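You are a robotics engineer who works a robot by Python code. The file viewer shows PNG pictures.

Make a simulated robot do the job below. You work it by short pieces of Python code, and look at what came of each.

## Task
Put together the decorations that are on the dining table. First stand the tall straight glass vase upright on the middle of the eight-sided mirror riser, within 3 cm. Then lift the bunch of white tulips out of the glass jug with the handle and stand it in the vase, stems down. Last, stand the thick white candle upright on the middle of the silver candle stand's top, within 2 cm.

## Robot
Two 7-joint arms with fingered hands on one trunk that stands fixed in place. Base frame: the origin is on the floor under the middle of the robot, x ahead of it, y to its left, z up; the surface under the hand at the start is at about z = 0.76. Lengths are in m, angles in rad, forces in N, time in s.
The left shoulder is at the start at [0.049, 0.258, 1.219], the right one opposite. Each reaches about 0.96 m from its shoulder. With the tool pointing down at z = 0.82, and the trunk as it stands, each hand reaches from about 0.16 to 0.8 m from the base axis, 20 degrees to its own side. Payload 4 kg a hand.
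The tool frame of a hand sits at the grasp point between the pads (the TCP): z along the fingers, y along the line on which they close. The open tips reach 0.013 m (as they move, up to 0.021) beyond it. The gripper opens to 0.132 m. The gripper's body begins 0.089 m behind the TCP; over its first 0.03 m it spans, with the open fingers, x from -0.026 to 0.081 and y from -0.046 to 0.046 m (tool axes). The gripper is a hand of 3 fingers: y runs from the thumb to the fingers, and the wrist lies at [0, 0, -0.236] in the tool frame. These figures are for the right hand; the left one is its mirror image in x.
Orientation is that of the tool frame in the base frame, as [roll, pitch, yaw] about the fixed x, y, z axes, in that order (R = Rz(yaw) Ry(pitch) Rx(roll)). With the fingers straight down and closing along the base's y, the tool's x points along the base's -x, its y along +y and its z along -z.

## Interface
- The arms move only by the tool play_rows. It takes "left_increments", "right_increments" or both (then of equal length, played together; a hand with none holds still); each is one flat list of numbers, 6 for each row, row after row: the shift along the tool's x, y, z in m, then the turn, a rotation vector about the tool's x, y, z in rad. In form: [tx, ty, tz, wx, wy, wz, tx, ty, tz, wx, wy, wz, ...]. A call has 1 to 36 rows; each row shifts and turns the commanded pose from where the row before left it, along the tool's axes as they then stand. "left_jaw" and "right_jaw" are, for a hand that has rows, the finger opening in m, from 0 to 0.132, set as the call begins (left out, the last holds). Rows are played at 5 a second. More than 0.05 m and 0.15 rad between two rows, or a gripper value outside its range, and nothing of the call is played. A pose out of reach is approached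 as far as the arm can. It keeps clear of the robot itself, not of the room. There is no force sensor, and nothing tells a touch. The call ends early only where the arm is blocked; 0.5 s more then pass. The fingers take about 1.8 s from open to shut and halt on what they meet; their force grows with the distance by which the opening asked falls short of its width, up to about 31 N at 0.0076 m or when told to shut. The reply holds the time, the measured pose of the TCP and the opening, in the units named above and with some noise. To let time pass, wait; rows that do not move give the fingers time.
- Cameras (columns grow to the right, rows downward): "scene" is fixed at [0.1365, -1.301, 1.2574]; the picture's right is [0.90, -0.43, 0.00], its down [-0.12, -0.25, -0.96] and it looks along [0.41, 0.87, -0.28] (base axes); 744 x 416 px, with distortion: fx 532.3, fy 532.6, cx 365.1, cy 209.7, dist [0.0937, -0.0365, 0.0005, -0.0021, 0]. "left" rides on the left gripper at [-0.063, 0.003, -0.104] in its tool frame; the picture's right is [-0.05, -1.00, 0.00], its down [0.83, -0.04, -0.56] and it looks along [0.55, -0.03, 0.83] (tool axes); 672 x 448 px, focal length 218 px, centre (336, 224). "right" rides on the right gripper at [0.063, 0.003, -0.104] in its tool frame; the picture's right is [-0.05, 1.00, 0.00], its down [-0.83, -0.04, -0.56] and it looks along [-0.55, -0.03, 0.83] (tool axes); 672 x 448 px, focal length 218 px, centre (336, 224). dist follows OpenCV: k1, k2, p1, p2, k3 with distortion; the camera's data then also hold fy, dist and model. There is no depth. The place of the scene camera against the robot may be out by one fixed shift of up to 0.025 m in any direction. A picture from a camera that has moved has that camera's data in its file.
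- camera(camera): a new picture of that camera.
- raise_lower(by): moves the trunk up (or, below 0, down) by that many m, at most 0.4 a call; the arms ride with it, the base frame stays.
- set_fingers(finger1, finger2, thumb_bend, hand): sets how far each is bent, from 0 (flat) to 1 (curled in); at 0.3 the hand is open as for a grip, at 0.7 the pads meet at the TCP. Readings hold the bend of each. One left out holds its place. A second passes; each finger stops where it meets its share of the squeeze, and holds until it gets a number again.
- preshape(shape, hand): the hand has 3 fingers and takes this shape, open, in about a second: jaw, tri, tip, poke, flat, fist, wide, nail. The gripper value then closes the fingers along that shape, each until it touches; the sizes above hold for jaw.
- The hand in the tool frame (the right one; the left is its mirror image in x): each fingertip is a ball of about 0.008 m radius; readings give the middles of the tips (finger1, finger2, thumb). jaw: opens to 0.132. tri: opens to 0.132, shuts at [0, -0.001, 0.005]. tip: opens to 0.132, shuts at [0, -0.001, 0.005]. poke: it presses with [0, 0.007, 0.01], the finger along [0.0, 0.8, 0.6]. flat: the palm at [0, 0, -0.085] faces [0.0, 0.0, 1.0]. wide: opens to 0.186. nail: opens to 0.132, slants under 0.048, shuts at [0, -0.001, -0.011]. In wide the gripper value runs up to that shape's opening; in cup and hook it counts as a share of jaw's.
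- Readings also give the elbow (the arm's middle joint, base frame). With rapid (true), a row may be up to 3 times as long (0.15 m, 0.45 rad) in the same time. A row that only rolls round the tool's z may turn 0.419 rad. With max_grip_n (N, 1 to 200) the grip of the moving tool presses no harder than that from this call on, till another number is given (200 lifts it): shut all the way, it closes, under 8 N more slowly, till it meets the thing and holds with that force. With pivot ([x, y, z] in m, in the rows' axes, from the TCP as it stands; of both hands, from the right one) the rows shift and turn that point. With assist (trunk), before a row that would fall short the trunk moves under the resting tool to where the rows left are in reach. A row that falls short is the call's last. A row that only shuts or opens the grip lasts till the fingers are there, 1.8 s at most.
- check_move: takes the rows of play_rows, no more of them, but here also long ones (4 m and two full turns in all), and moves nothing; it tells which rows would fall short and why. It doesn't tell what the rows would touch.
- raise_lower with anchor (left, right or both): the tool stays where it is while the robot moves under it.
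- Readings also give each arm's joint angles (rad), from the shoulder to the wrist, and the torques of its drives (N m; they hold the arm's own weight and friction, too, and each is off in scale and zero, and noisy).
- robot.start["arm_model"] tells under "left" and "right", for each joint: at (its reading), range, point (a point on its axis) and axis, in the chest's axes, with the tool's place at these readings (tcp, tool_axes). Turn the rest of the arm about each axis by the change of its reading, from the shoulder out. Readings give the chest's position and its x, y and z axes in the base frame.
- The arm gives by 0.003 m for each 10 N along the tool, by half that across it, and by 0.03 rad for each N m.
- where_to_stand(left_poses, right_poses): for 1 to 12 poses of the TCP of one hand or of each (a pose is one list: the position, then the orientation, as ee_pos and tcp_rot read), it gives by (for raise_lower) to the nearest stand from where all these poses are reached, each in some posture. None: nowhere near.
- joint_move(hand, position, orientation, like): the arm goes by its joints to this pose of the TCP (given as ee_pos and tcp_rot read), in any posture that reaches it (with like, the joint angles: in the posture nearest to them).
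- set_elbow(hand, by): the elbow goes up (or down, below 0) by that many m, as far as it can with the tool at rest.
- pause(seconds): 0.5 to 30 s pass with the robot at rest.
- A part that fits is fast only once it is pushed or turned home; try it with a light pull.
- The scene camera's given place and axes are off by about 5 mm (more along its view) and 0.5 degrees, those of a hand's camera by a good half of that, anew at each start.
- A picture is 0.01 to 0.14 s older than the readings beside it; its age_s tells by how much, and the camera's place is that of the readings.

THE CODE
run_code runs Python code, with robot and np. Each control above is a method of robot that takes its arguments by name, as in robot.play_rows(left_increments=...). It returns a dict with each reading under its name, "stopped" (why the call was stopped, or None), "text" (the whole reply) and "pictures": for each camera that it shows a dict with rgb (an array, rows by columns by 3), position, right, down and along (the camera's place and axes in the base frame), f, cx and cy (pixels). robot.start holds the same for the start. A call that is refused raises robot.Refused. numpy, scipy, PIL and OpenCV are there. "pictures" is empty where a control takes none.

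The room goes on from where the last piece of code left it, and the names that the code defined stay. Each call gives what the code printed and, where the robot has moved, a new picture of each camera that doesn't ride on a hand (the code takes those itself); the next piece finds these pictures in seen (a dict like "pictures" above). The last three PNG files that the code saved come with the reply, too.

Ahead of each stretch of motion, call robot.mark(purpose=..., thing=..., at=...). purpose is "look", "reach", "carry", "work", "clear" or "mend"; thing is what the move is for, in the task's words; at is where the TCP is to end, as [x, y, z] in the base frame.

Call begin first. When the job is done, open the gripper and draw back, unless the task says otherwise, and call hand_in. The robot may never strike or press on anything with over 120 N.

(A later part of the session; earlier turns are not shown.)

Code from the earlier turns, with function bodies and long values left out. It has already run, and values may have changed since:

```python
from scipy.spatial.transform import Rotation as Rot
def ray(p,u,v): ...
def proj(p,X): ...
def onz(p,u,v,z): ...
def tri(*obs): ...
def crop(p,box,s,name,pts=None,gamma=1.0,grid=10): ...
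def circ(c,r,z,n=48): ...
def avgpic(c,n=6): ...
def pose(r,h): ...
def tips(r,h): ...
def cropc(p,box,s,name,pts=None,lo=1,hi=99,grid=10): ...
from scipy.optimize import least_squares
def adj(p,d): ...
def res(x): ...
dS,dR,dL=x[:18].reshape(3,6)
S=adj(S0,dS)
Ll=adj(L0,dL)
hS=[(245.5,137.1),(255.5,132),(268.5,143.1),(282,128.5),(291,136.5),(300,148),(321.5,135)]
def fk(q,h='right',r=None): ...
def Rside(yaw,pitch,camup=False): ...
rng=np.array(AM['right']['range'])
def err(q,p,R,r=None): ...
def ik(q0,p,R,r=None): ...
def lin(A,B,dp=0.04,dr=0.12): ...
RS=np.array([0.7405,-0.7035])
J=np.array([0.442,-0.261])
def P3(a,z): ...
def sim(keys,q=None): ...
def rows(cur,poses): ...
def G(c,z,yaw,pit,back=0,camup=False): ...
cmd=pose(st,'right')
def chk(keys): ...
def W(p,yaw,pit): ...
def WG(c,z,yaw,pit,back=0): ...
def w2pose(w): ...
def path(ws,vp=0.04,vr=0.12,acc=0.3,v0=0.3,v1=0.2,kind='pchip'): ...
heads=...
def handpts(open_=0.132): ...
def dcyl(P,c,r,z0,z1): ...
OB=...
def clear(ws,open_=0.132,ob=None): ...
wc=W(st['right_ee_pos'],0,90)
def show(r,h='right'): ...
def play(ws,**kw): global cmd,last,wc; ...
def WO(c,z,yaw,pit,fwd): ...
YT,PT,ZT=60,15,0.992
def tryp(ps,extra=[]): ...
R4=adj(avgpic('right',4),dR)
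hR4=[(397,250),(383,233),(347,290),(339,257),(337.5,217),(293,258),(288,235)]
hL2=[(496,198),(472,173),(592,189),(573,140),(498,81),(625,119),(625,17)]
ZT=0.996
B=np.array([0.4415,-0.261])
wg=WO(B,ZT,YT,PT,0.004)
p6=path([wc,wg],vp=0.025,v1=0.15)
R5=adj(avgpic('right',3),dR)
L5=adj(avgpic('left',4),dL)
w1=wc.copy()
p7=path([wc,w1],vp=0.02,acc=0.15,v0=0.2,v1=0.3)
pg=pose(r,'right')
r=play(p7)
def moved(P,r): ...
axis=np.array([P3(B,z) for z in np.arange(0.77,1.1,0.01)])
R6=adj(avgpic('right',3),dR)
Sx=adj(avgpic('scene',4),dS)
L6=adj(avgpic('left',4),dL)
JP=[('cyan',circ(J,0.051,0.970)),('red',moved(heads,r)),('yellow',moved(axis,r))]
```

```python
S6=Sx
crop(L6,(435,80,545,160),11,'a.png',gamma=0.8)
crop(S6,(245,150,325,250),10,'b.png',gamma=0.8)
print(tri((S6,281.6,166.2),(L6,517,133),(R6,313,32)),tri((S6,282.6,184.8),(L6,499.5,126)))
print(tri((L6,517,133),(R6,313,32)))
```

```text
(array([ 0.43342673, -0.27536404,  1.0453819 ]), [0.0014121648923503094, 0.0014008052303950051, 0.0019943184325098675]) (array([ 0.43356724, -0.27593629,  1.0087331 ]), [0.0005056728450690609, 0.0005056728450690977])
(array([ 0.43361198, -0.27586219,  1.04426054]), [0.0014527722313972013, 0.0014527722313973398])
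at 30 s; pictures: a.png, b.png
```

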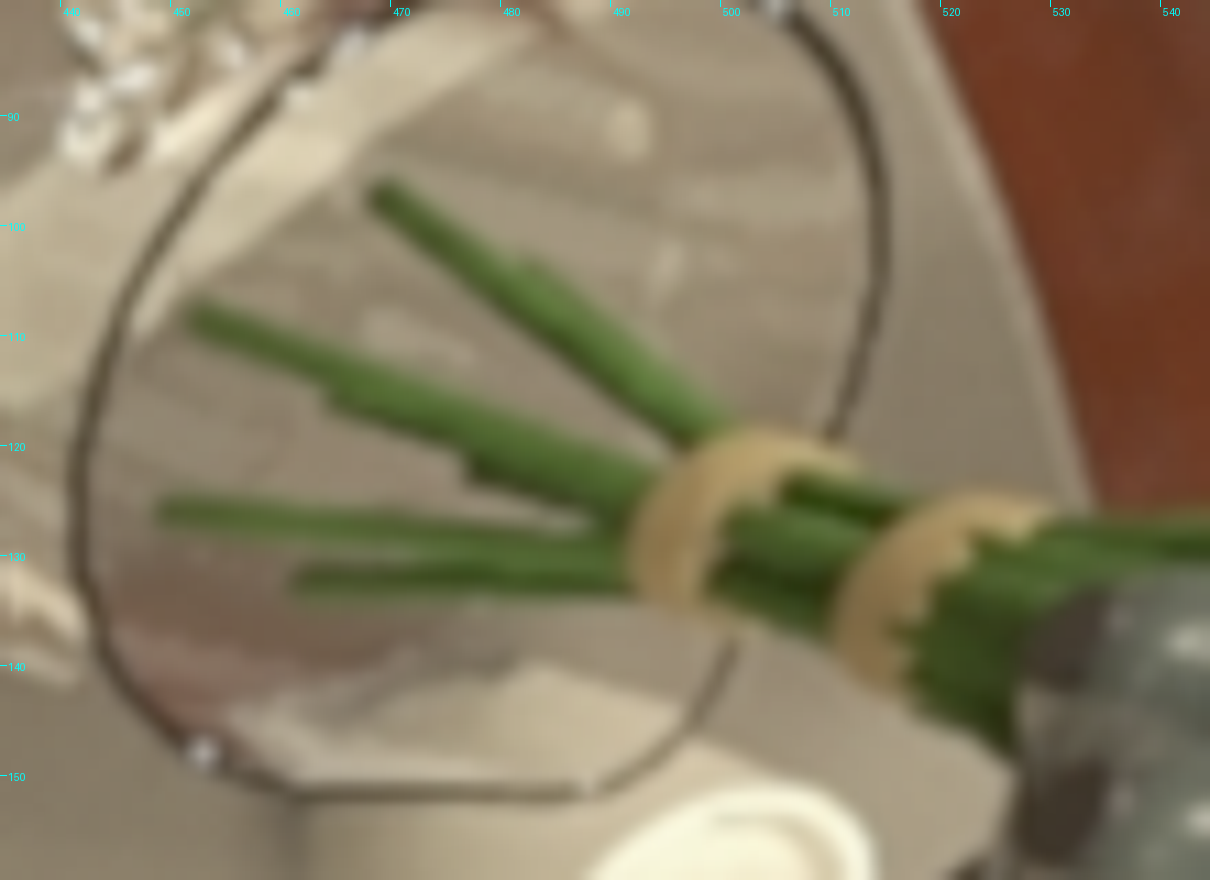

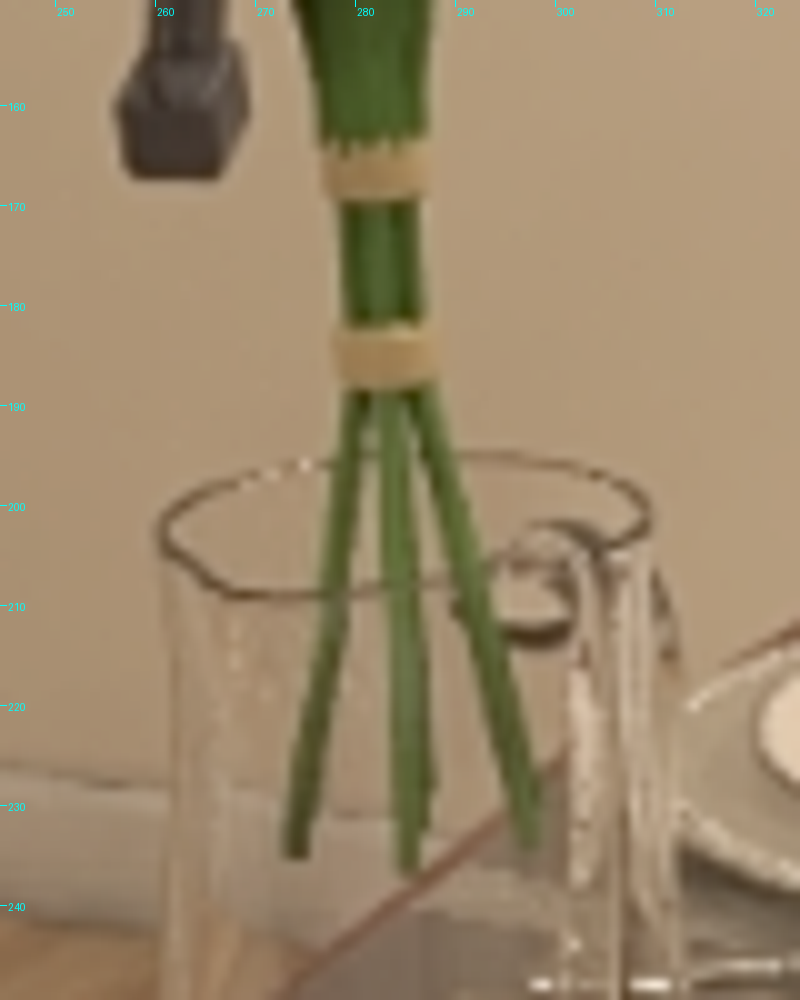

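```python
bot,e=tri((S6,285.7,232.5),(L6,464.5,115.3));print(bot,e)
t1=tri((S6,281.6,166.2),(L6,517,133),(R6,313,32))[0]
p,R=pose(last,'right')
bot_t=R.T@(bot-p);t1_t=R.T@(t1-p);ax=(t1-bot)/np.linalg.norm(t1-bot);ax_t=R.T@ax
print(bot_t,t1_t,ax,ax_t)
VC=np.array([0.7412,-0.7037])
YV2=5
def over(zb,yaw,pit,c=VC):
    Rr_=Rside(yaw,pit);return W(P3(c,zb)-Rr_@bot_t,yaw,pit)
print(Rside(YV2,15)@ax_t)
wo=over(1.008,YV2,15)
wu=wc.copy();wu[:3]+=[0.002,0.004,0.09]
wm=W((0.60,-0.50,1.255),30,15)
wu2=wu.copy();wu2[:3]+=[0.02,-0.03,0.035];wu2[3]-=3
wb=wo.copy();wb[:3]+=[-0.012,0.018,0.022];wb[3]+=2
p8=path([wc,wu,wu2,wm,wb,wo],vp=0.025,vr=0.07,acc=0.15,v0=0.3,v1=0.2)
print(len(p8),tryp(p8,[w2pose(over(0.9,YV2,15)),w2pose(over(0.805,YV2,15)),G(over(0.805,YV2,15),over(0.805,YV2,15)[2],YV2,15,0.12)]))
for w in p8: print((w2pose(w)[0]+w2pose(w)[1]@bot_t).round(3),w[3].round(1))
```

```text
[ 0.43399393 -0.28030282  0.90854703] [3.5058039040996946e-05, 3.505803904102212e-05]
[ 0.20777795 -0.00617596  0.03140397] [ 0.07458558 -0.00258994 -0.0001464 ] [-0.00414239  0.03606918  0.99934071] [-0.97273864  0.02618963 -0.23042056]
[0.02680045 0.02863441 0.99923061]
31 every row is in reach
[ 0.437 -0.28   0.916] 60.0
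[ 0.437 -0.279  0.929] 60.0
[ 0.437 -0.278  0.945] 60.0
[ 0.438 -0.277  0.965] 60.0
[ 0.439 -0.277  0.989] 60.0
[ 0.443 -0.282  1.011] 59.5
[ 0.452 -0.297  1.028] 58.0
[ 0.464 -0.316  1.034] 55.9
[ 0.476 -0.337  1.037] 53.5
[ 0.487 -0.357  1.039] 51.0
[ 0.499 -0.378  1.041] 48.4
[ 0.51  -0.398  1.043] 45.8
[ 0.522 -0.419  1.044] 43.1
[ 0.533 -0.439  1.045] 40.4
[ 0.545 -0.459  1.045] 37.7
[ 0.557 -0.479  1.046] 35.1
[ 0.57  -0.499  1.046] 32.4
[ 0.583 -0.518  1.046] 29.9
[ 0.598 -0.537  1.046] 27.4
[ 0.613 -0.555  1.046] 24.9
[ 0.628 -0.572  1.045] 22.5
[ 0.644 -0.59   1.044] 20.0
[ 0.66  -0.607  1.043] 17.6
[ 0.676 -0.624  1.041] 15.2
[ 0.691 -0.641  1.039] 12.9
[ 0.707 -0.658  1.036] 10.6
[ 0.72  -0.674  1.033] 8.6
[ 0.73  -0.687  1.03 ] 7.0
[ 0.736 -0.695  1.021] 6.0
[ 0.739 -0.7    1.013] 5.4
[ 0.741 -0.704  1.008] 5.0
at 30 s; pictures: scene
```

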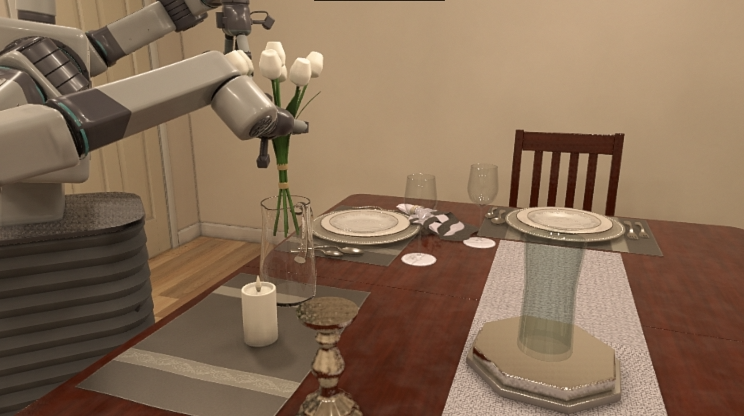

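```python
print('h5',tri((S6,280.5,72),(L6,655,165)))
wu=wc.copy();wu[:3]+=[0.002,0.007,0.088]
wu0=wc.copy();wu0[:3]+=[0.0015,0.006,0.045]
p8=path([wc,wu0,wu,wu2,wm,wb,wo],vp=0.028,vr=0.07,acc=0.12,v0=0.25,v1=0.2)
t=tryp(p8);print(len(p8),t);assert t.startswith('every')
pg=pose(last,'right')
axis=np.array([bot+ax*s for s in np.arange(0,0.33,0.01)])
r=play(p8)
R7=adj(avgpic('right',3),dR);S7=adj(avgpic('scene',4),dS)
JP=[('cyan',circ(VC,0.0452,0.985)),('yellow',moved(axis,r)),('lime',np.array([P3(VC,z) for z in np.arange(0.8,1.0,0.01)]))]
crop(R7,(0,0,672,448),2,'a.png',pts=JP,grid=50,gamma=0.8)
crop(S7,(480,100,640,290),6,'b.png',pts=JP)
```

```text
h5 (array([ 0.45631986, -0.19918394,  1.22415639]), [0.006050397349711374, 0.006050397349711501])
29 every row is in reach
t 36.4 stopped None pos [ 0.7632 -0.6945  1.2174] dpos [-0.0008  0.001   0.0006] drot [0.001 0.    0.005] w 0.0035 bend [0.75, 0.72, 0.68]
 q [2.101, 1.257, -1.88, 1.124, 2.19, -0.457, -2.133] elbow [0.1721, -0.5707, 1.2682] chest [0.0138, -0.0041, 1.2235]
 tips [[0.0126, -0.0039, 0.0026], [-0.0116, 0.0045, 0.0025], [-0.0007, -0.0079, 0.0011]] tq [16.87, -7.67, 9.45, -0.43, -0.58, 0.92, 0.02]
at 36 s; pictures: scene, a.png, b.png
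```

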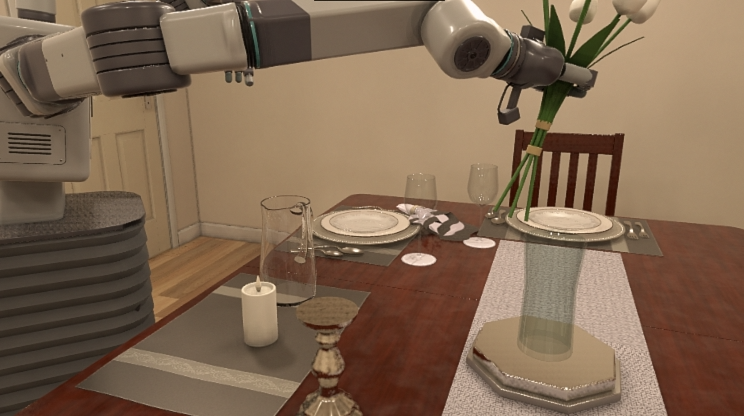

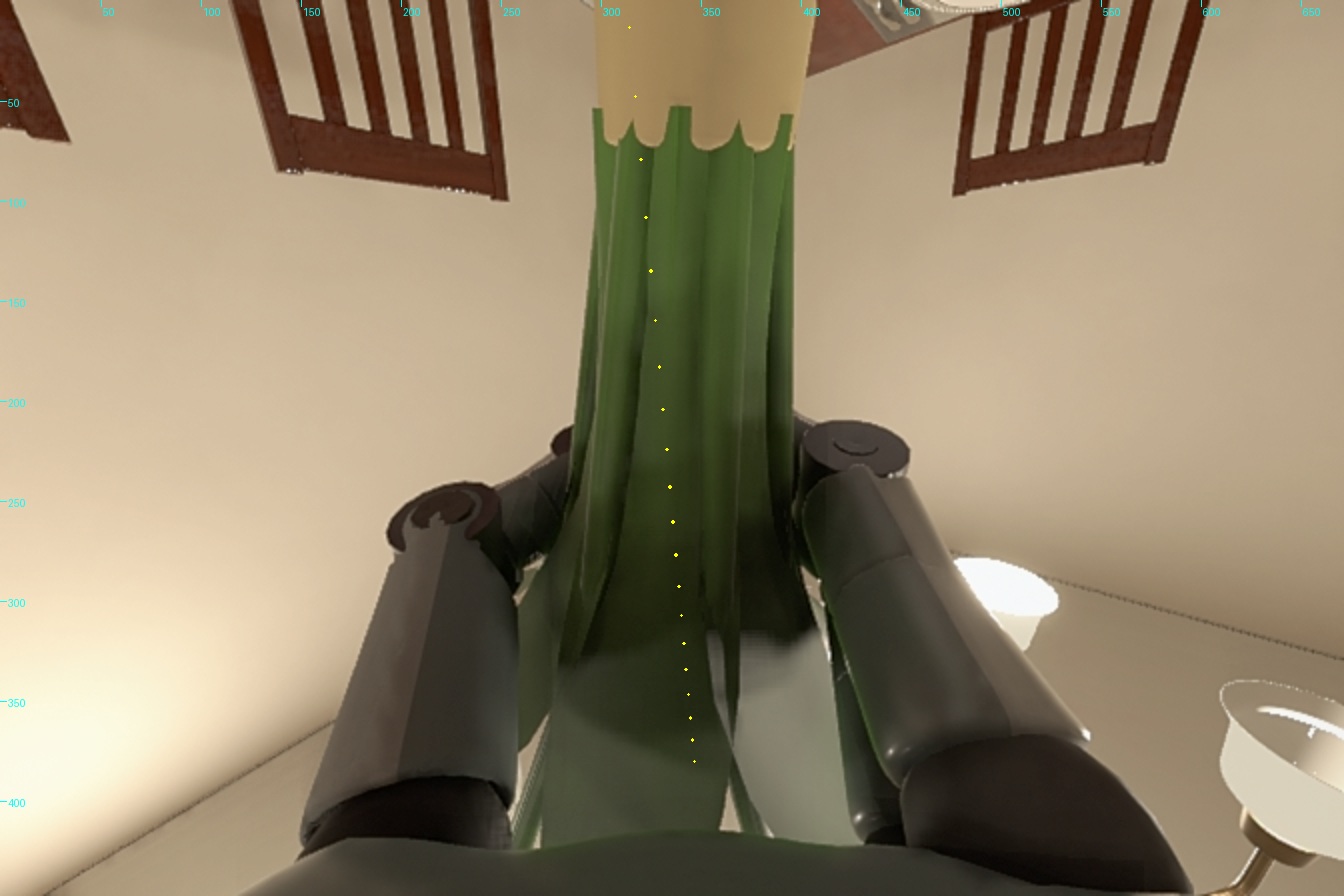

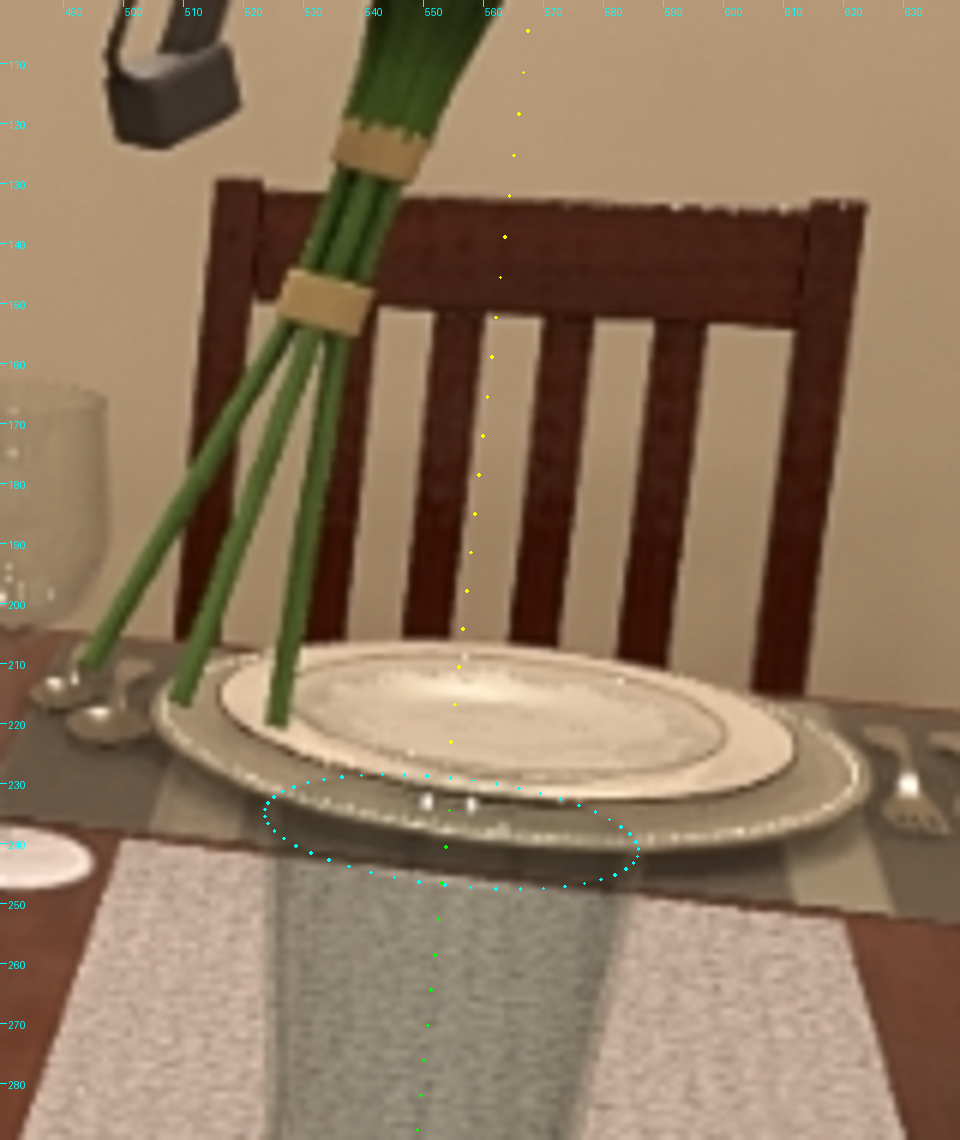

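```python
crop(R7,(240,0,460,330),4,'a.png',gamma=0.7,grid=20)
crop(S7,(480,0,680,130),6,'b.png',gamma=0.8)
a=R7['rgb'].astype(float)
g=(a[...,1]-a[...,0])/(a.sum(2)+1)
for v in range(80,260,15):
    idx=np.where(g[v,260:430]>0.03)[0]+260
    print(v,idx.min(),idx.max(),(idx.min()+idx.max())/2)
```

```text
80 298 395 346.5
95 299 395 347.0
110 299 395 347.0
125 297 395 346.0
140 295 395 345.0
155 294 395 344.5
170 293 394 343.5
185 291 394 342.5
200 290 394 342.0
215 287 394 340.5
230 287 397 342.0
245 285 408 346.5
at 36 s; pictures: a.png, b.png
```

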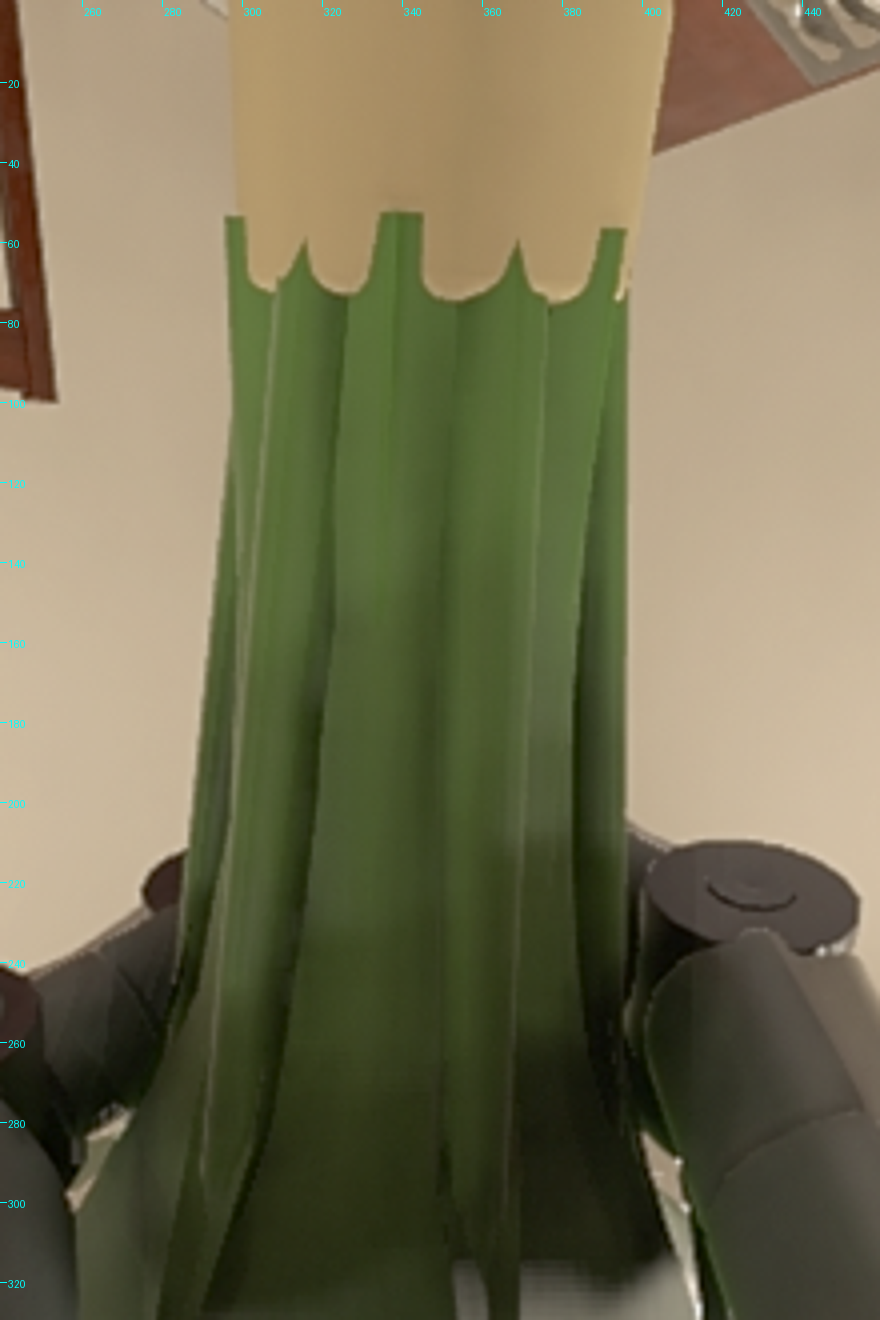

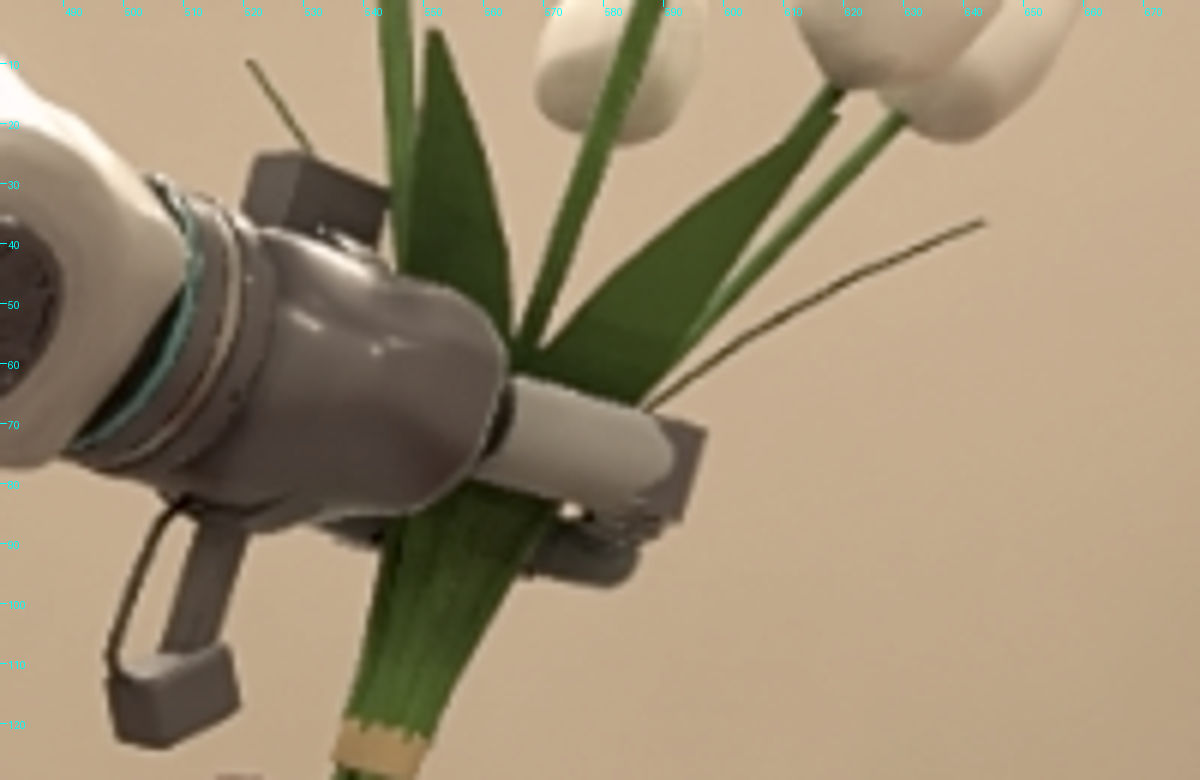

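```python
def bunch(Rp,line,Sp,spts):
    D=np.array([ray(Rp,*a)[1] for a in line]);n=np.linalg.svd(D)[2][-1];o=Rp['position']
    out=[]
    for a in spts:
        so,d=ray(Sp,*a);out.append(so+d*((o-so)@n)/(d@n))
    return np.array(out)
Q=bunch(R7,[(352.5,2),(350.3,35),(347,100),(343.5,170),(340.5,215)],S7,[(542.7,124.7),(533.7,149.5),(509.8,214.3)])
print(Q,np.linalg.norm(np.diff(Q,axis=0),axis=1))
p,R=pose(last,'right');Qt=(Q-p)@R;print(Qt)
ax=(Q[0]-Q[2])/np.linalg.norm(Q[0]-Q[2]);print(ax,R.T@ax)
print(proj(R7,Q))
```

```text
[[ 0.70751641 -0.69190759  1.16096582]
 [ 0.69730449 -0.68951259  1.12490554]
 [ 0.66809059 -0.68315564  1.02676729]] [0.03755481 0.10259132]
[[ 0.0688072   0.00764811 -0.03872047]
 [ 0.10621659  0.01093824 -0.03899627]
 [ 0.20839674  0.01986274 -0.04112901]]
[ 0.28132442 -0.06244987  0.9575785 ] [-0.99604625 -0.08715795  0.01718621]
[[ 350.22209109   41.17821137]
 [ 370.15878998 -323.03435429]
 [ 277.27590638 1373.79186193]]
at 36 s; pictures: none, as the robot has not moved
```

```python
def w2pose(w):
    R=Rside(w[3],w[4])
    if len(w)>5: R=R@Rot.from_rotvec([0,0,np.radians(w[5])]).as_matrix()
    return (np.array(w[:3]),R)
def W(p,yaw,pit,roll=0): return np.array([p[0],p[1],p[2],yaw,pit,roll],float)
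wc=np.r_[wc[:5],0.]
bot_t=Qt[2]+0.002*(R.T@ax);ax_t=R.T@ax
def upright(yaw,ax_t,lean=0):
    y=np.radians(yaw);tgt=np.array([-np.cos(y)*np.sin(np.radians(lean)),-np.sin(y)*np.sin(np.radians(lean)),np.cos(np.radians(lean))])
    s=least_squares(lambda a:w2pose([0,0,0,yaw,a[0],a[1]])[1]@ax_t-tgt,[0,0]);return s.x
def over(zb,yaw,pit,roll,c=VC):
    Rr_=w2pose([0,0,0,yaw,pit,roll])[1];return W(P3(c,zb)-Rr_@bot_t,yaw,pit,roll)
for yaw in (5,12,20):
    pit,roll=upright(yaw,ax_t);wo=over(1.003,yaw,pit,roll);wi=over(0.808,yaw,pit,roll)
    pa=path([wc,wo],vp=0.015,vr=0.05);pb=path([wo,wi],vp=0.03,acc=1)
    wk=wi.copy();wk[:3]-=0.12*w2pose(wi)[1][:,2]
    pc=path([wi,wk],vp=0.03,acc=1)
    print(yaw,wo.round(3),len(pa),len(pb),len(pc),tryp(list(pa)+list(pb)+list(pc)))
```

```text
5 [ 0.779 -0.702  1.211  5.    -0.985 -5.001] 8 8 5 every row is in reach
12 [ 0.778 -0.697  1.211 12.    -0.985 -5.001] 9 8 5 right hand would fall short: row 16, 17 (row 16: joint 7 at its end (1 is at the shoulder); short by 0.017 m and 0.0 rad; another posture of the arm reaches the last pose; with assist the robot looks for a place from which the rows are in reach)
20 [ 0.777 -0.692  1.211 20.    -0.985 -5.001] 10 8 5 right hand would fall short: row 14, 15, 16, 17, 18 (row 14: joint 7 at its end (1 is at the shoulder); short by 0.011 m and 0.0 rad; another posture of the arm reaches the last pose; with assist the robot looks for a place from which the rows are in reach)
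at 36 s; pictures: scene
```

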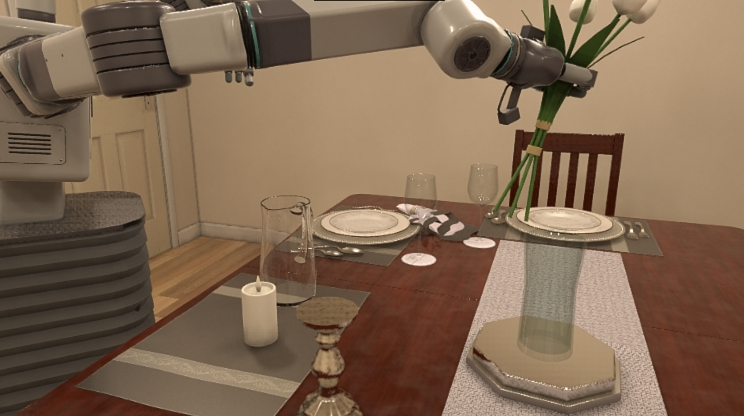

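```python
def ik2(q0,w,ez,r=None):
    p,R=w2pose(w)
    def f(q):
        a,B_,P=fk(q,r=r);return np.r_[(p-a)*10,Rot.from_matrix(R@B_.T).as_rotvec()*3,(P[3,2]-ez)*2,(q-q0)*0.003]
    s=least_squares(f,q0);return s.x,fk(s.x,r=r)[2]
q0=np.array(last['right_joint angles'])
pit,roll=upright(5,ax_t)
for yaw in(-15,-10,-5,0,5):
    wo=over(1.003,yaw,pit,roll);wi=over(0.808,yaw,pit,roll)
    wk=wi.copy();wk[:3]-=0.11*w2pose(wi)[1][:,2]
    pa=path([wc,wo],vp=0.015,vr=0.05);pb=path([wo,wi],vp=0.03,acc=1);pc=path([wi,wk],vp=0.03,acc=1)
    print(yaw,tryp(list(pa)+list(pb)+list(pc))[:150])
    for ez in(1.22,1.12):
        q=ik2(q0,wo,1.26,last)[0]
        q,P=ik2(q,wi,ez,last);print('   in ',ez,q.round(2),P[3].round(2),P[5].round(2))
        q,P=ik2(q,wk,ez,last);print('   out',ez,q.round(2),P[3].round(2),P[5].round(2))
```

```text
-15 every row is in reach
   in  1.22 [ 1.8   1.01 -2.38  1.09  2.32  0.62 -1.91] [ 0.25 -0.54  1.22] [ 0.55 -0.65  1.01]
   out 1.22 [ 2.    1.43 -2.36  1.6   2.34  0.63 -2.3 ] [ 0.12 -0.59  1.22] [ 0.44 -0.63  1.01]
   in  1.12 [ 0.98  1.11 -0.92  1.11  2.18  0.24 -2.52] [ 0.19 -0.55  1.12] [ 0.55 -0.65  1.01]
   out 1.12 [ 0.09  1.29 -0.09  1.59  2.46  0.33 -2.82] [ 0.08 -0.58  1.12] [ 0.44 -0.63  1.01]
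-10 every row is in reach
   in  1.22 [ 1.81  0.99 -2.47  1.05  2.15  0.65 -1.69] [ 0.25 -0.53  1.22] [ 0.55 -0.67  1.01]
   out 1.22 [ 2.04  1.43 -2.44  1.57  2.13  0.59 -2.09] [ 0.12 -0.59  1.22] [ 0.44 -0.65  1.01]
   in  1.12 [ 1.    1.07 -0.82  0.8   3.44 -0.24 -3.85] [ 0.21 -0.55  1.12] [ 0.55 -0.67  1.01]
   out 1.12 [ 0.16  1.29 -0.17  1.24  4.07 -0.25 -4.4 ] [ 0.08 -0.58  1.12] [ 0.44 -0.65  1.01]
-5 every row is in reach
   in  1.22 [ 1.82  0.94 -2.62  0.99  2.03  0.72 -1.46] [ 0.26 -0.53  1.22] [ 0.54 -0.69  1.01]
   out 1.22 [ 2.05  1.42 -2.51  1.51  1.88  0.6  -1.84] [ 0.12 -0.59  1.22] [ 0.43 -0.68  1.01]
   in  1.12 [ 1.04  1.1  -1.16  1.01  1.31  0.32 -1.55] [ 0.2  -0.55  1.12] [ 0.54 -0.69  1.01]
   out 1.12 [ 0.08  1.29 -0.17  1.52  1.64  0.25 -1.99] [ 0.08 -0.58  1.12] [ 0.43 -0.68  1.01]
0 every row is in reach
   in  1.22 [ 1.75  0.68 -3.52  0.53  5.47 -0.96 -3.81] [ 0.31 -0.48  1.21] [ 0.54 -0.7   1.01]
   out 1.22 [ 1.74  0.34 -4.23  1.18  6.1  -1.47 -3.67] [ 0.36 -0.4   1.22] [ 0.43 -0.71  1.01]
   in  1.12 [ 1.04  1.03 -0.75  0.71  2.98 -0.45 -3.47] [ 0.22 -0.54  1.12] [ 0.54 -0.71  1.01]
   out 1.12 [ 0.21  1.27 -0.11  1.2   3.23 -0.35 -3.61] [ 0.09 -0.58  1.12] [ 0.43 -0.71  1.01]
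5 every row is in reach
   in  1.22 [ 1.67  0.67 -3.65  0.43  5.54 -1.03 -3.69] [ 0.31 -0.48  1.19] [ 0.54 -0.72  1.01]
   out 1.22 [ 1.74  0.45 -4.17  1.04  5.98 -1.49 -3.68] [ 0.34 -0.43  1.22] [ 0.43 -0.73  1.01]
   in  1.12 [ 1.07  0.97 -0.68  0.6   2.81 -0.6  -3.39] [ 0.23 -0.53  1.12] [ 0.54 -0.72  1.01]
   out 1.12 [ 0.33  1.26 -0.19  1.11  3.09 -0.49 -3.48] [ 0.1  -0.58  1.12] [ 0.43 -0.73  1.01]
at 36 s; pictures: scene
```

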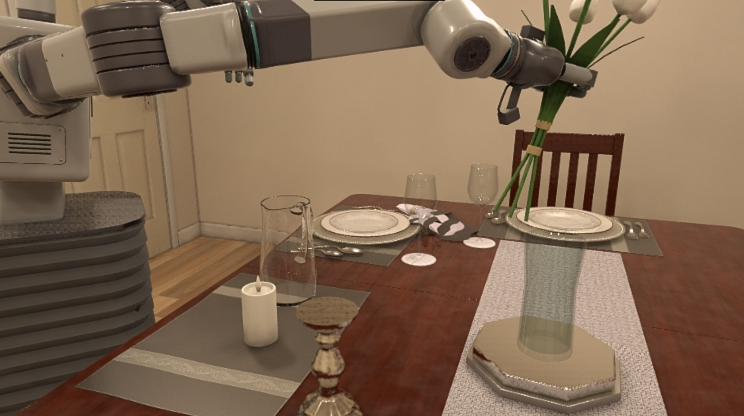

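```python
def trace(ws,q,r,every=2):
    for i,w in enumerate(ws):
        p,R=w2pose(w);q0=q.copy()
        def f(q):
            a,B_,P=fk(q,r=r);return np.r_[(p-a)*300,Rot.from_matrix(R@B_.T).as_rotvec()*100,(q-q0)]
        q=least_squares(f,np.clip(q0,rng[:,0]+.031,rng[:,1]-.031),bounds=(rng[:,0]+.03,rng[:,1]-.03)).x
        a,_,P=fk(q,r=r)
        if i%every==0 or i==len(ws)-1: print('  ',i,q.round(2),P[3].round(2),P[5].round(2),round(np.linalg.norm(a-p),3))
    return q
for yaw in(-10,-18):
    wo=over(1.003,yaw,pit,roll);wi=over(0.808,yaw,pit,roll)
    wk=wi.copy();wk[:3]-=0.11*w2pose(wi)[1][:,2]
    pa=path([wc,wo],vp=0.015,vr=0.06);pb=path([wo,wi],vp=0.03,acc=1);pc=path([wi,wk],vp=0.03,acc=1)
    print(yaw,len(pa),tryp(list(pa)+list(pb)+list(pc)))
    q=trace(pa,q0,last,3);print();q=trace(pb,q,last);print();q=trace(pc,q,last)
```

```text
-10 9 every row is in reach
   0 [ 2.08  1.25 -1.88  1.12  2.19 -0.42 -2.13] [ 0.18 -0.57  1.26] [ 0.54 -0.71  1.27] 0.0
   3 [ 2.17  1.26 -2.09  1.22  2.07 -0.14 -1.96] [ 0.17 -0.57  1.27] [ 0.54 -0.7   1.25] 0.0
   6 [ 2.38  1.15 -2.51  1.24  2.33  0.18 -2.05] [ 0.19 -0.56  1.3 ] [ 0.54 -0.68  1.22] 0.0
   8 [ 2.37  1.13 -2.54  1.24  2.39  0.25 -2.1 ] [ 0.19 -0.56  1.3 ] [ 0.55 -0.67  1.21] 0.0

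   0 [ 2.31  1.14 -2.51  1.24  2.35  0.28 -2.07] [ 0.19 -0.56  1.29] [ 0.55 -0.67  1.19] 0.0
   2 [ 2.16  1.14 -2.46  1.23  2.24  0.38 -1.95] [ 0.2  -0.56  1.27] [ 0.55 -0.67  1.14] 0.0
   4 [ 2.01  1.1  -2.44  1.18  2.17  0.49 -1.84] [ 0.22 -0.55  1.25] [ 0.55 -0.67  1.08] 0.0
   6 [ 1.84  1.04 -2.43  1.09  2.13  0.6  -1.74] [ 0.24 -0.54  1.23] [ 0.55 -0.67  1.03] 0.0
   7 [ 1.79  1.01 -2.42  1.06  2.13  0.63 -1.71] [ 0.25 -0.54  1.22] [ 0.55 -0.67  1.01] 0.0

   0 [ 1.85  1.08 -2.44  1.16  2.14  0.64 -1.78] [ 0.23 -0.55  1.22] [ 0.53 -0.67  1.01] 0.0
   2 [ 1.98  1.26 -2.47  1.4   2.15  0.64 -1.95] [ 0.17 -0.58  1.23] [ 0.48 -0.66  1.01] 0.0
   4 [ 2.07  1.43 -2.48  1.57  2.13  0.6  -2.08] [ 0.12 -0.59  1.22] [ 0.44 -0.65  1.01] 0.0
-18 11 every row is in reach
   0 [ 2.09  1.25 -1.89  1.12  2.18 -0.41 -2.11] [ 0.18 -0.57  1.26] [ 0.54 -0.71  1.27] 0.0
   3 [ 2.35  1.22 -2.36  1.25  1.99 -0.08 -1.77] [ 0.17 -0.57  1.29] [ 0.54 -0.69  1.25] 0.0
   6 [ 2.44  1.12 -2.54  1.19  2.83  0.09 -2.51] [ 0.19 -0.56  1.31] [ 0.54 -0.67  1.23] 0.002
   9 [ 2.39  1.1  -2.54  1.22  2.83  0.3  -2.5 ] [ 0.2  -0.55  1.31] [ 0.55 -0.65  1.21] 0.002
   10 [ 2.38  1.09 -2.54  1.22  2.83  0.32 -2.5 ] [ 0.2  -0.55  1.31] [ 0.55 -0.65  1.2 ] 0.002

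   0 [ 2.35  1.1  -2.53  1.23  2.82  0.35 -2.49] [ 0.2  -0.55  1.3 ] [ 0.55 -0.64  1.19] 0.0
   2 [ 2.18  1.11 -2.44  1.23  2.66  0.43 -2.36] [ 0.21 -0.56  1.28] [ 0.55 -0.64  1.14] 0.0
   4 [ 2.02  1.09 -2.39  1.2   2.54  0.51 -2.21] [ 0.22 -0.55  1.26] [ 0.55 -0.64  1.08] 0.0
   6 [ 1.86  1.04 -2.36  1.13  2.45  0.59 -2.07] [ 0.24 -0.54  1.23] [ 0.55 -0.64  1.03] 0.0
   7 [ 1.81  1.01 -2.35  1.09  2.42  0.62 -2.03] [ 0.25 -0.54  1.22] [ 0.55 -0.64  1.01] 0.0

   0 [ 1.86  1.08 -2.37  1.2   2.44  0.64 -2.09] [ 0.23 -0.55  1.23] [ 0.53 -0.64  1.01] 0.0
   2 [ 1.98  1.25 -2.41  1.45  2.46  0.69 -2.25] [ 0.18 -0.58  1.23] [ 0.49 -0.62  1.01] 0.0
   4 [ 2.06  1.4  -2.42  1.62  2.45  0.69 -2.38] [ 0.13 -0.59  1.23] [ 0.45 -0.61  1.01] 0.0
at 36 s; pictures: scene
```

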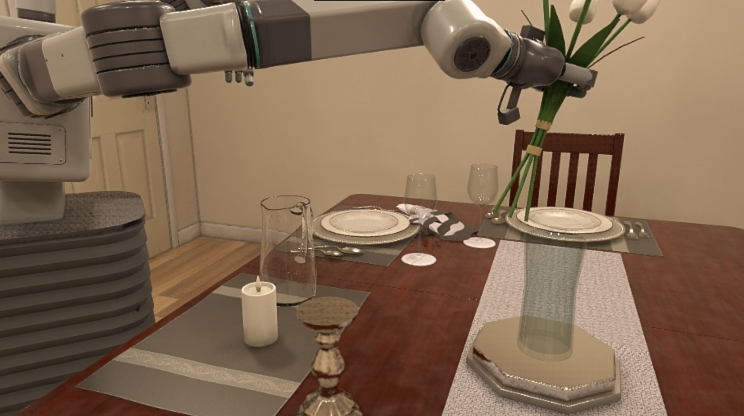

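```python
YI=-11
wo=over(1.006,YI,pit,roll)
pa=path([wc,wo],vp=0.012,vr=0.055,acc=0.2)
t=tryp(pa);print(len(pa),t);assert t.startswith('every')
robot.mark(purpose='carry',thing='bunch of white tulips',at=[float(v) for v in over(0.808,YI,pit,roll)[:3]])
r=play(pa)
R8=adj(avgpic('right',3),dR);S8=adj(avgpic('scene',4),dS)
p,R=pose(r,'right');axis=np.array([p+R@(bot_t+s*ax_t) for s in np.arange(0,0.3,0.01)])
JP=[('cyan',circ(VC,0.0452,0.985)),('yellow',axis),('lime',np.array([P3(VC,z) for z in np.arange(0.8,1.0,0.01)]))]
crop(R8,(200,0,500,330),3,'a.png',pts=JP,grid=20,gamma=0.7)
crop(S8,(490,100,630,270),7,'b.png',pts=JP)
```

```text
11 every row is in reach
t 39.1 stopped None pos [ 0.7766 -0.7133  1.2141] dpos [-0.0011 -0.0008  0.0001] drot [ 0.001  0.003 -0.   ] w 0.0033 bend [0.75, 0.72, 0.68]
 q [2.414, 1.15, -2.515, 1.25, 2.569, 0.215, -2.3] elbow [0.1831, -0.5602, 1.3005] chest [0.0154, -0.0031, 1.2204]
 tips [[0.0126, -0.0039, 0.0026], [-0.0116, 0.0045, 0.0025], [-0.0007, -0.0079, 0.0011]] tq [17.56, -12.27, 9.72, -3.71, -0.98, 0.86, 0.02]
at 39 s; pictures: scene, a.png, b.png
```

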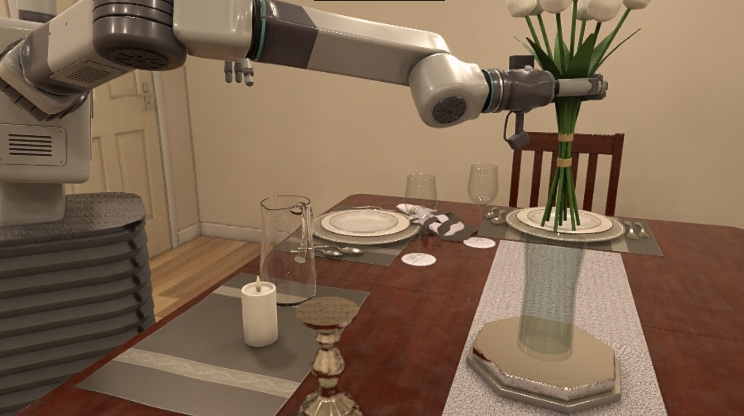

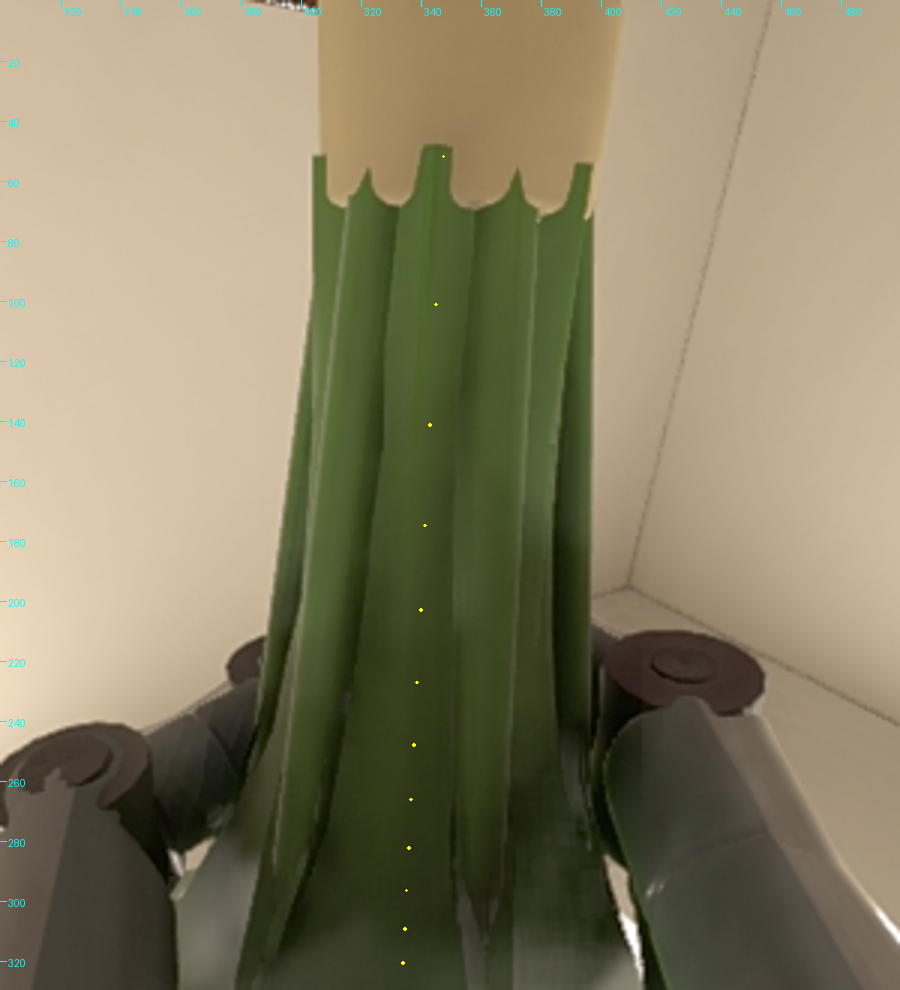

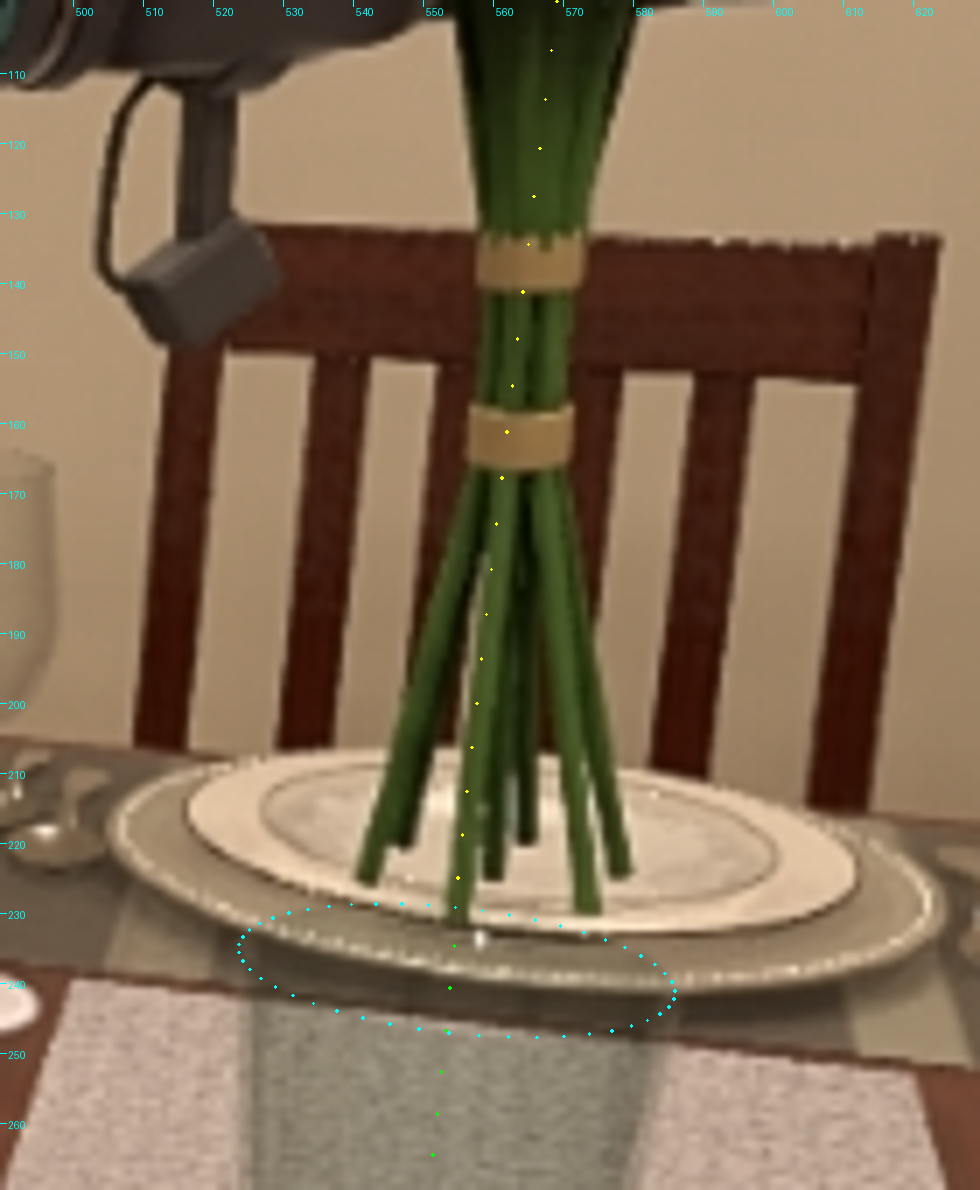

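```python
Q=bunch(R8,[(356.3,2),(354,35),(350,100),(344.8,170),(342,215)],S8,[(565.2,137),(564,162.2),(559.8,225)])
print(Q,np.linalg.norm(np.diff(Q,axis=0),axis=1))
p,R=pose(last,'right');Qt=(Q-p)@R;print(Qt)
ax=(Q[0]-Q[2])/np.linalg.norm(Q[0]-Q[2]);print(ax,R.T@ax)
ends=np.array([(541.8,225.7),(554.7,231.3),(573.3,230),(578.2,224.8),(564.5,220),(546.7,220.5)])
def ring(x):
    c=x[:3];n=np.array([x[3],x[4],1]);n/=np.linalg.norm(n);u=np.cross([0,1,0],n);u/=np.linalg.norm(u);v=np.cross(n,u)
    t=x[6]+np.arange(6)*np.pi/3
    return c+x[5]*(np.outer(np.cos(t),u)+np.outer(np.sin(t),v))
s=least_squares(lambda x:np.r_[(proj(S8,ring(x))-ends).ravel(),(x[:3]-Q[2])*100],np.r_[Q[2],0,0,0.026,np.radians(170)])
print(s.x.round(4),np.abs(s.fun).max())
cropc(S8,(505,215,600,370),7,'a.png',pts=[('cyan',circ(VC,0.0452,0.985)),('cyan',circ(VC,0.040,0.889)),('cyan',circ(VC,0.042,0.794)),('red',circ(VC,0.038,0.806))])
```

```text
[[ 0.74194697 -0.70338451  1.14215028]
 [ 0.74505744 -0.70349393  1.10416278]
 [ 0.75053756 -0.70341602  1.00441344]] [0.03811479 0.09989979]
[[ 0.07088921  0.00927419 -0.03694079]
 [ 0.10873229  0.01304924 -0.03441354]
 [ 0.20807706  0.02280381 -0.03048481]]
[-6.22486600e-02  2.28284807e-04  9.98060646e-01] [-0.99408258 -0.09803757 -0.04678094]
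[ 0.7504 -0.7035  1.0039 -0.0755 -0.0054  0.0271  2.6263] 0.37283591507556935
at 39 s; pictures: a.png
```

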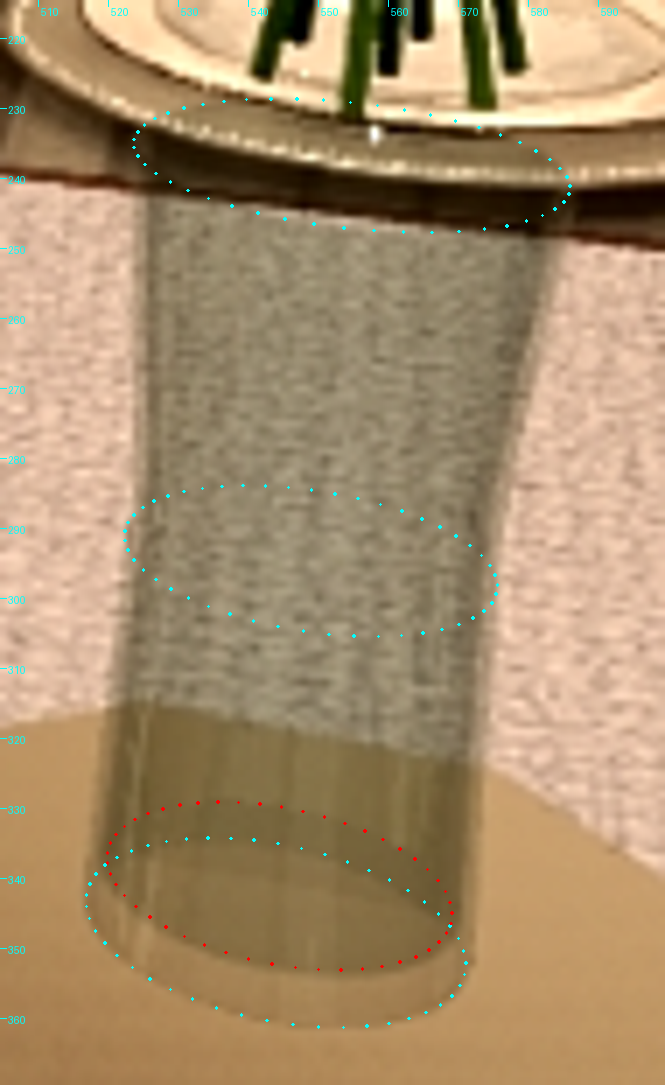

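```python
bot_t=Qt[2].copy();ax_t=R.T@ax
pit2,roll2=upright(YI,ax_t,1.5);print(pit2,roll2)
off=p-cmd[0]
def over2(zb,c=VC):
    w=over(zb,YI,pit2,roll2,c);w[:3]-=off;return w
pa=path([wc,over2(0.996),over2(0.935)],vp=0.012,vr=0.025,acc=0.25)
t=tryp(pa);print(len(pa),t);assert t.startswith('every')
r=play(pa)
R9=adj(avgpic('right',3),dR);S9=adj(avgpic('scene',4),dS)
p,R=pose(r,'right');axis=np.array([p+R@(bot_t+s*ax_t) for s in np.arange(0,0.3,0.01)])
JP=[('cyan',circ(VC,0.0452,0.985)),('yellow',axis),('lime',np.array([P3(VC,z) for z in np.arange(0.8,0.93,0.01)]))]
crop(R9,(200,0,500,330),3,'a.png',pts=JP,grid=20,gamma=0.7)
crop(S9,(490,150,630,320),7,'b.png',pts=JP)
```

```text
1.1813288116918654 -5.632362773358525
10 every row is in reach
t 42.1 stopped None pos [ 0.7728 -0.7108  1.1457] dpos [-0.0032  0.0009  0.0022] drot [ 0.006  0.    -0.   ] w 0.003 bend [0.75, 0.72, 0.68]
 q [2.18, 1.204, -2.332, 1.262, 2.485, 0.255, -2.304] elbow [0.1833, -0.5686, 1.2686] chest [0.013, -0.0028, 1.2241]
 tips [[0.0126, -0.0039, 0.0026], [-0.0116, 0.0045, 0.0025], [0.0005, -0.0068, 0.0012]] tq [17.35, -8.93, 9.81, -2.64, -0.84, 0.86, -0.01]
at 42 s; pictures: scene, a.png, b.png
```

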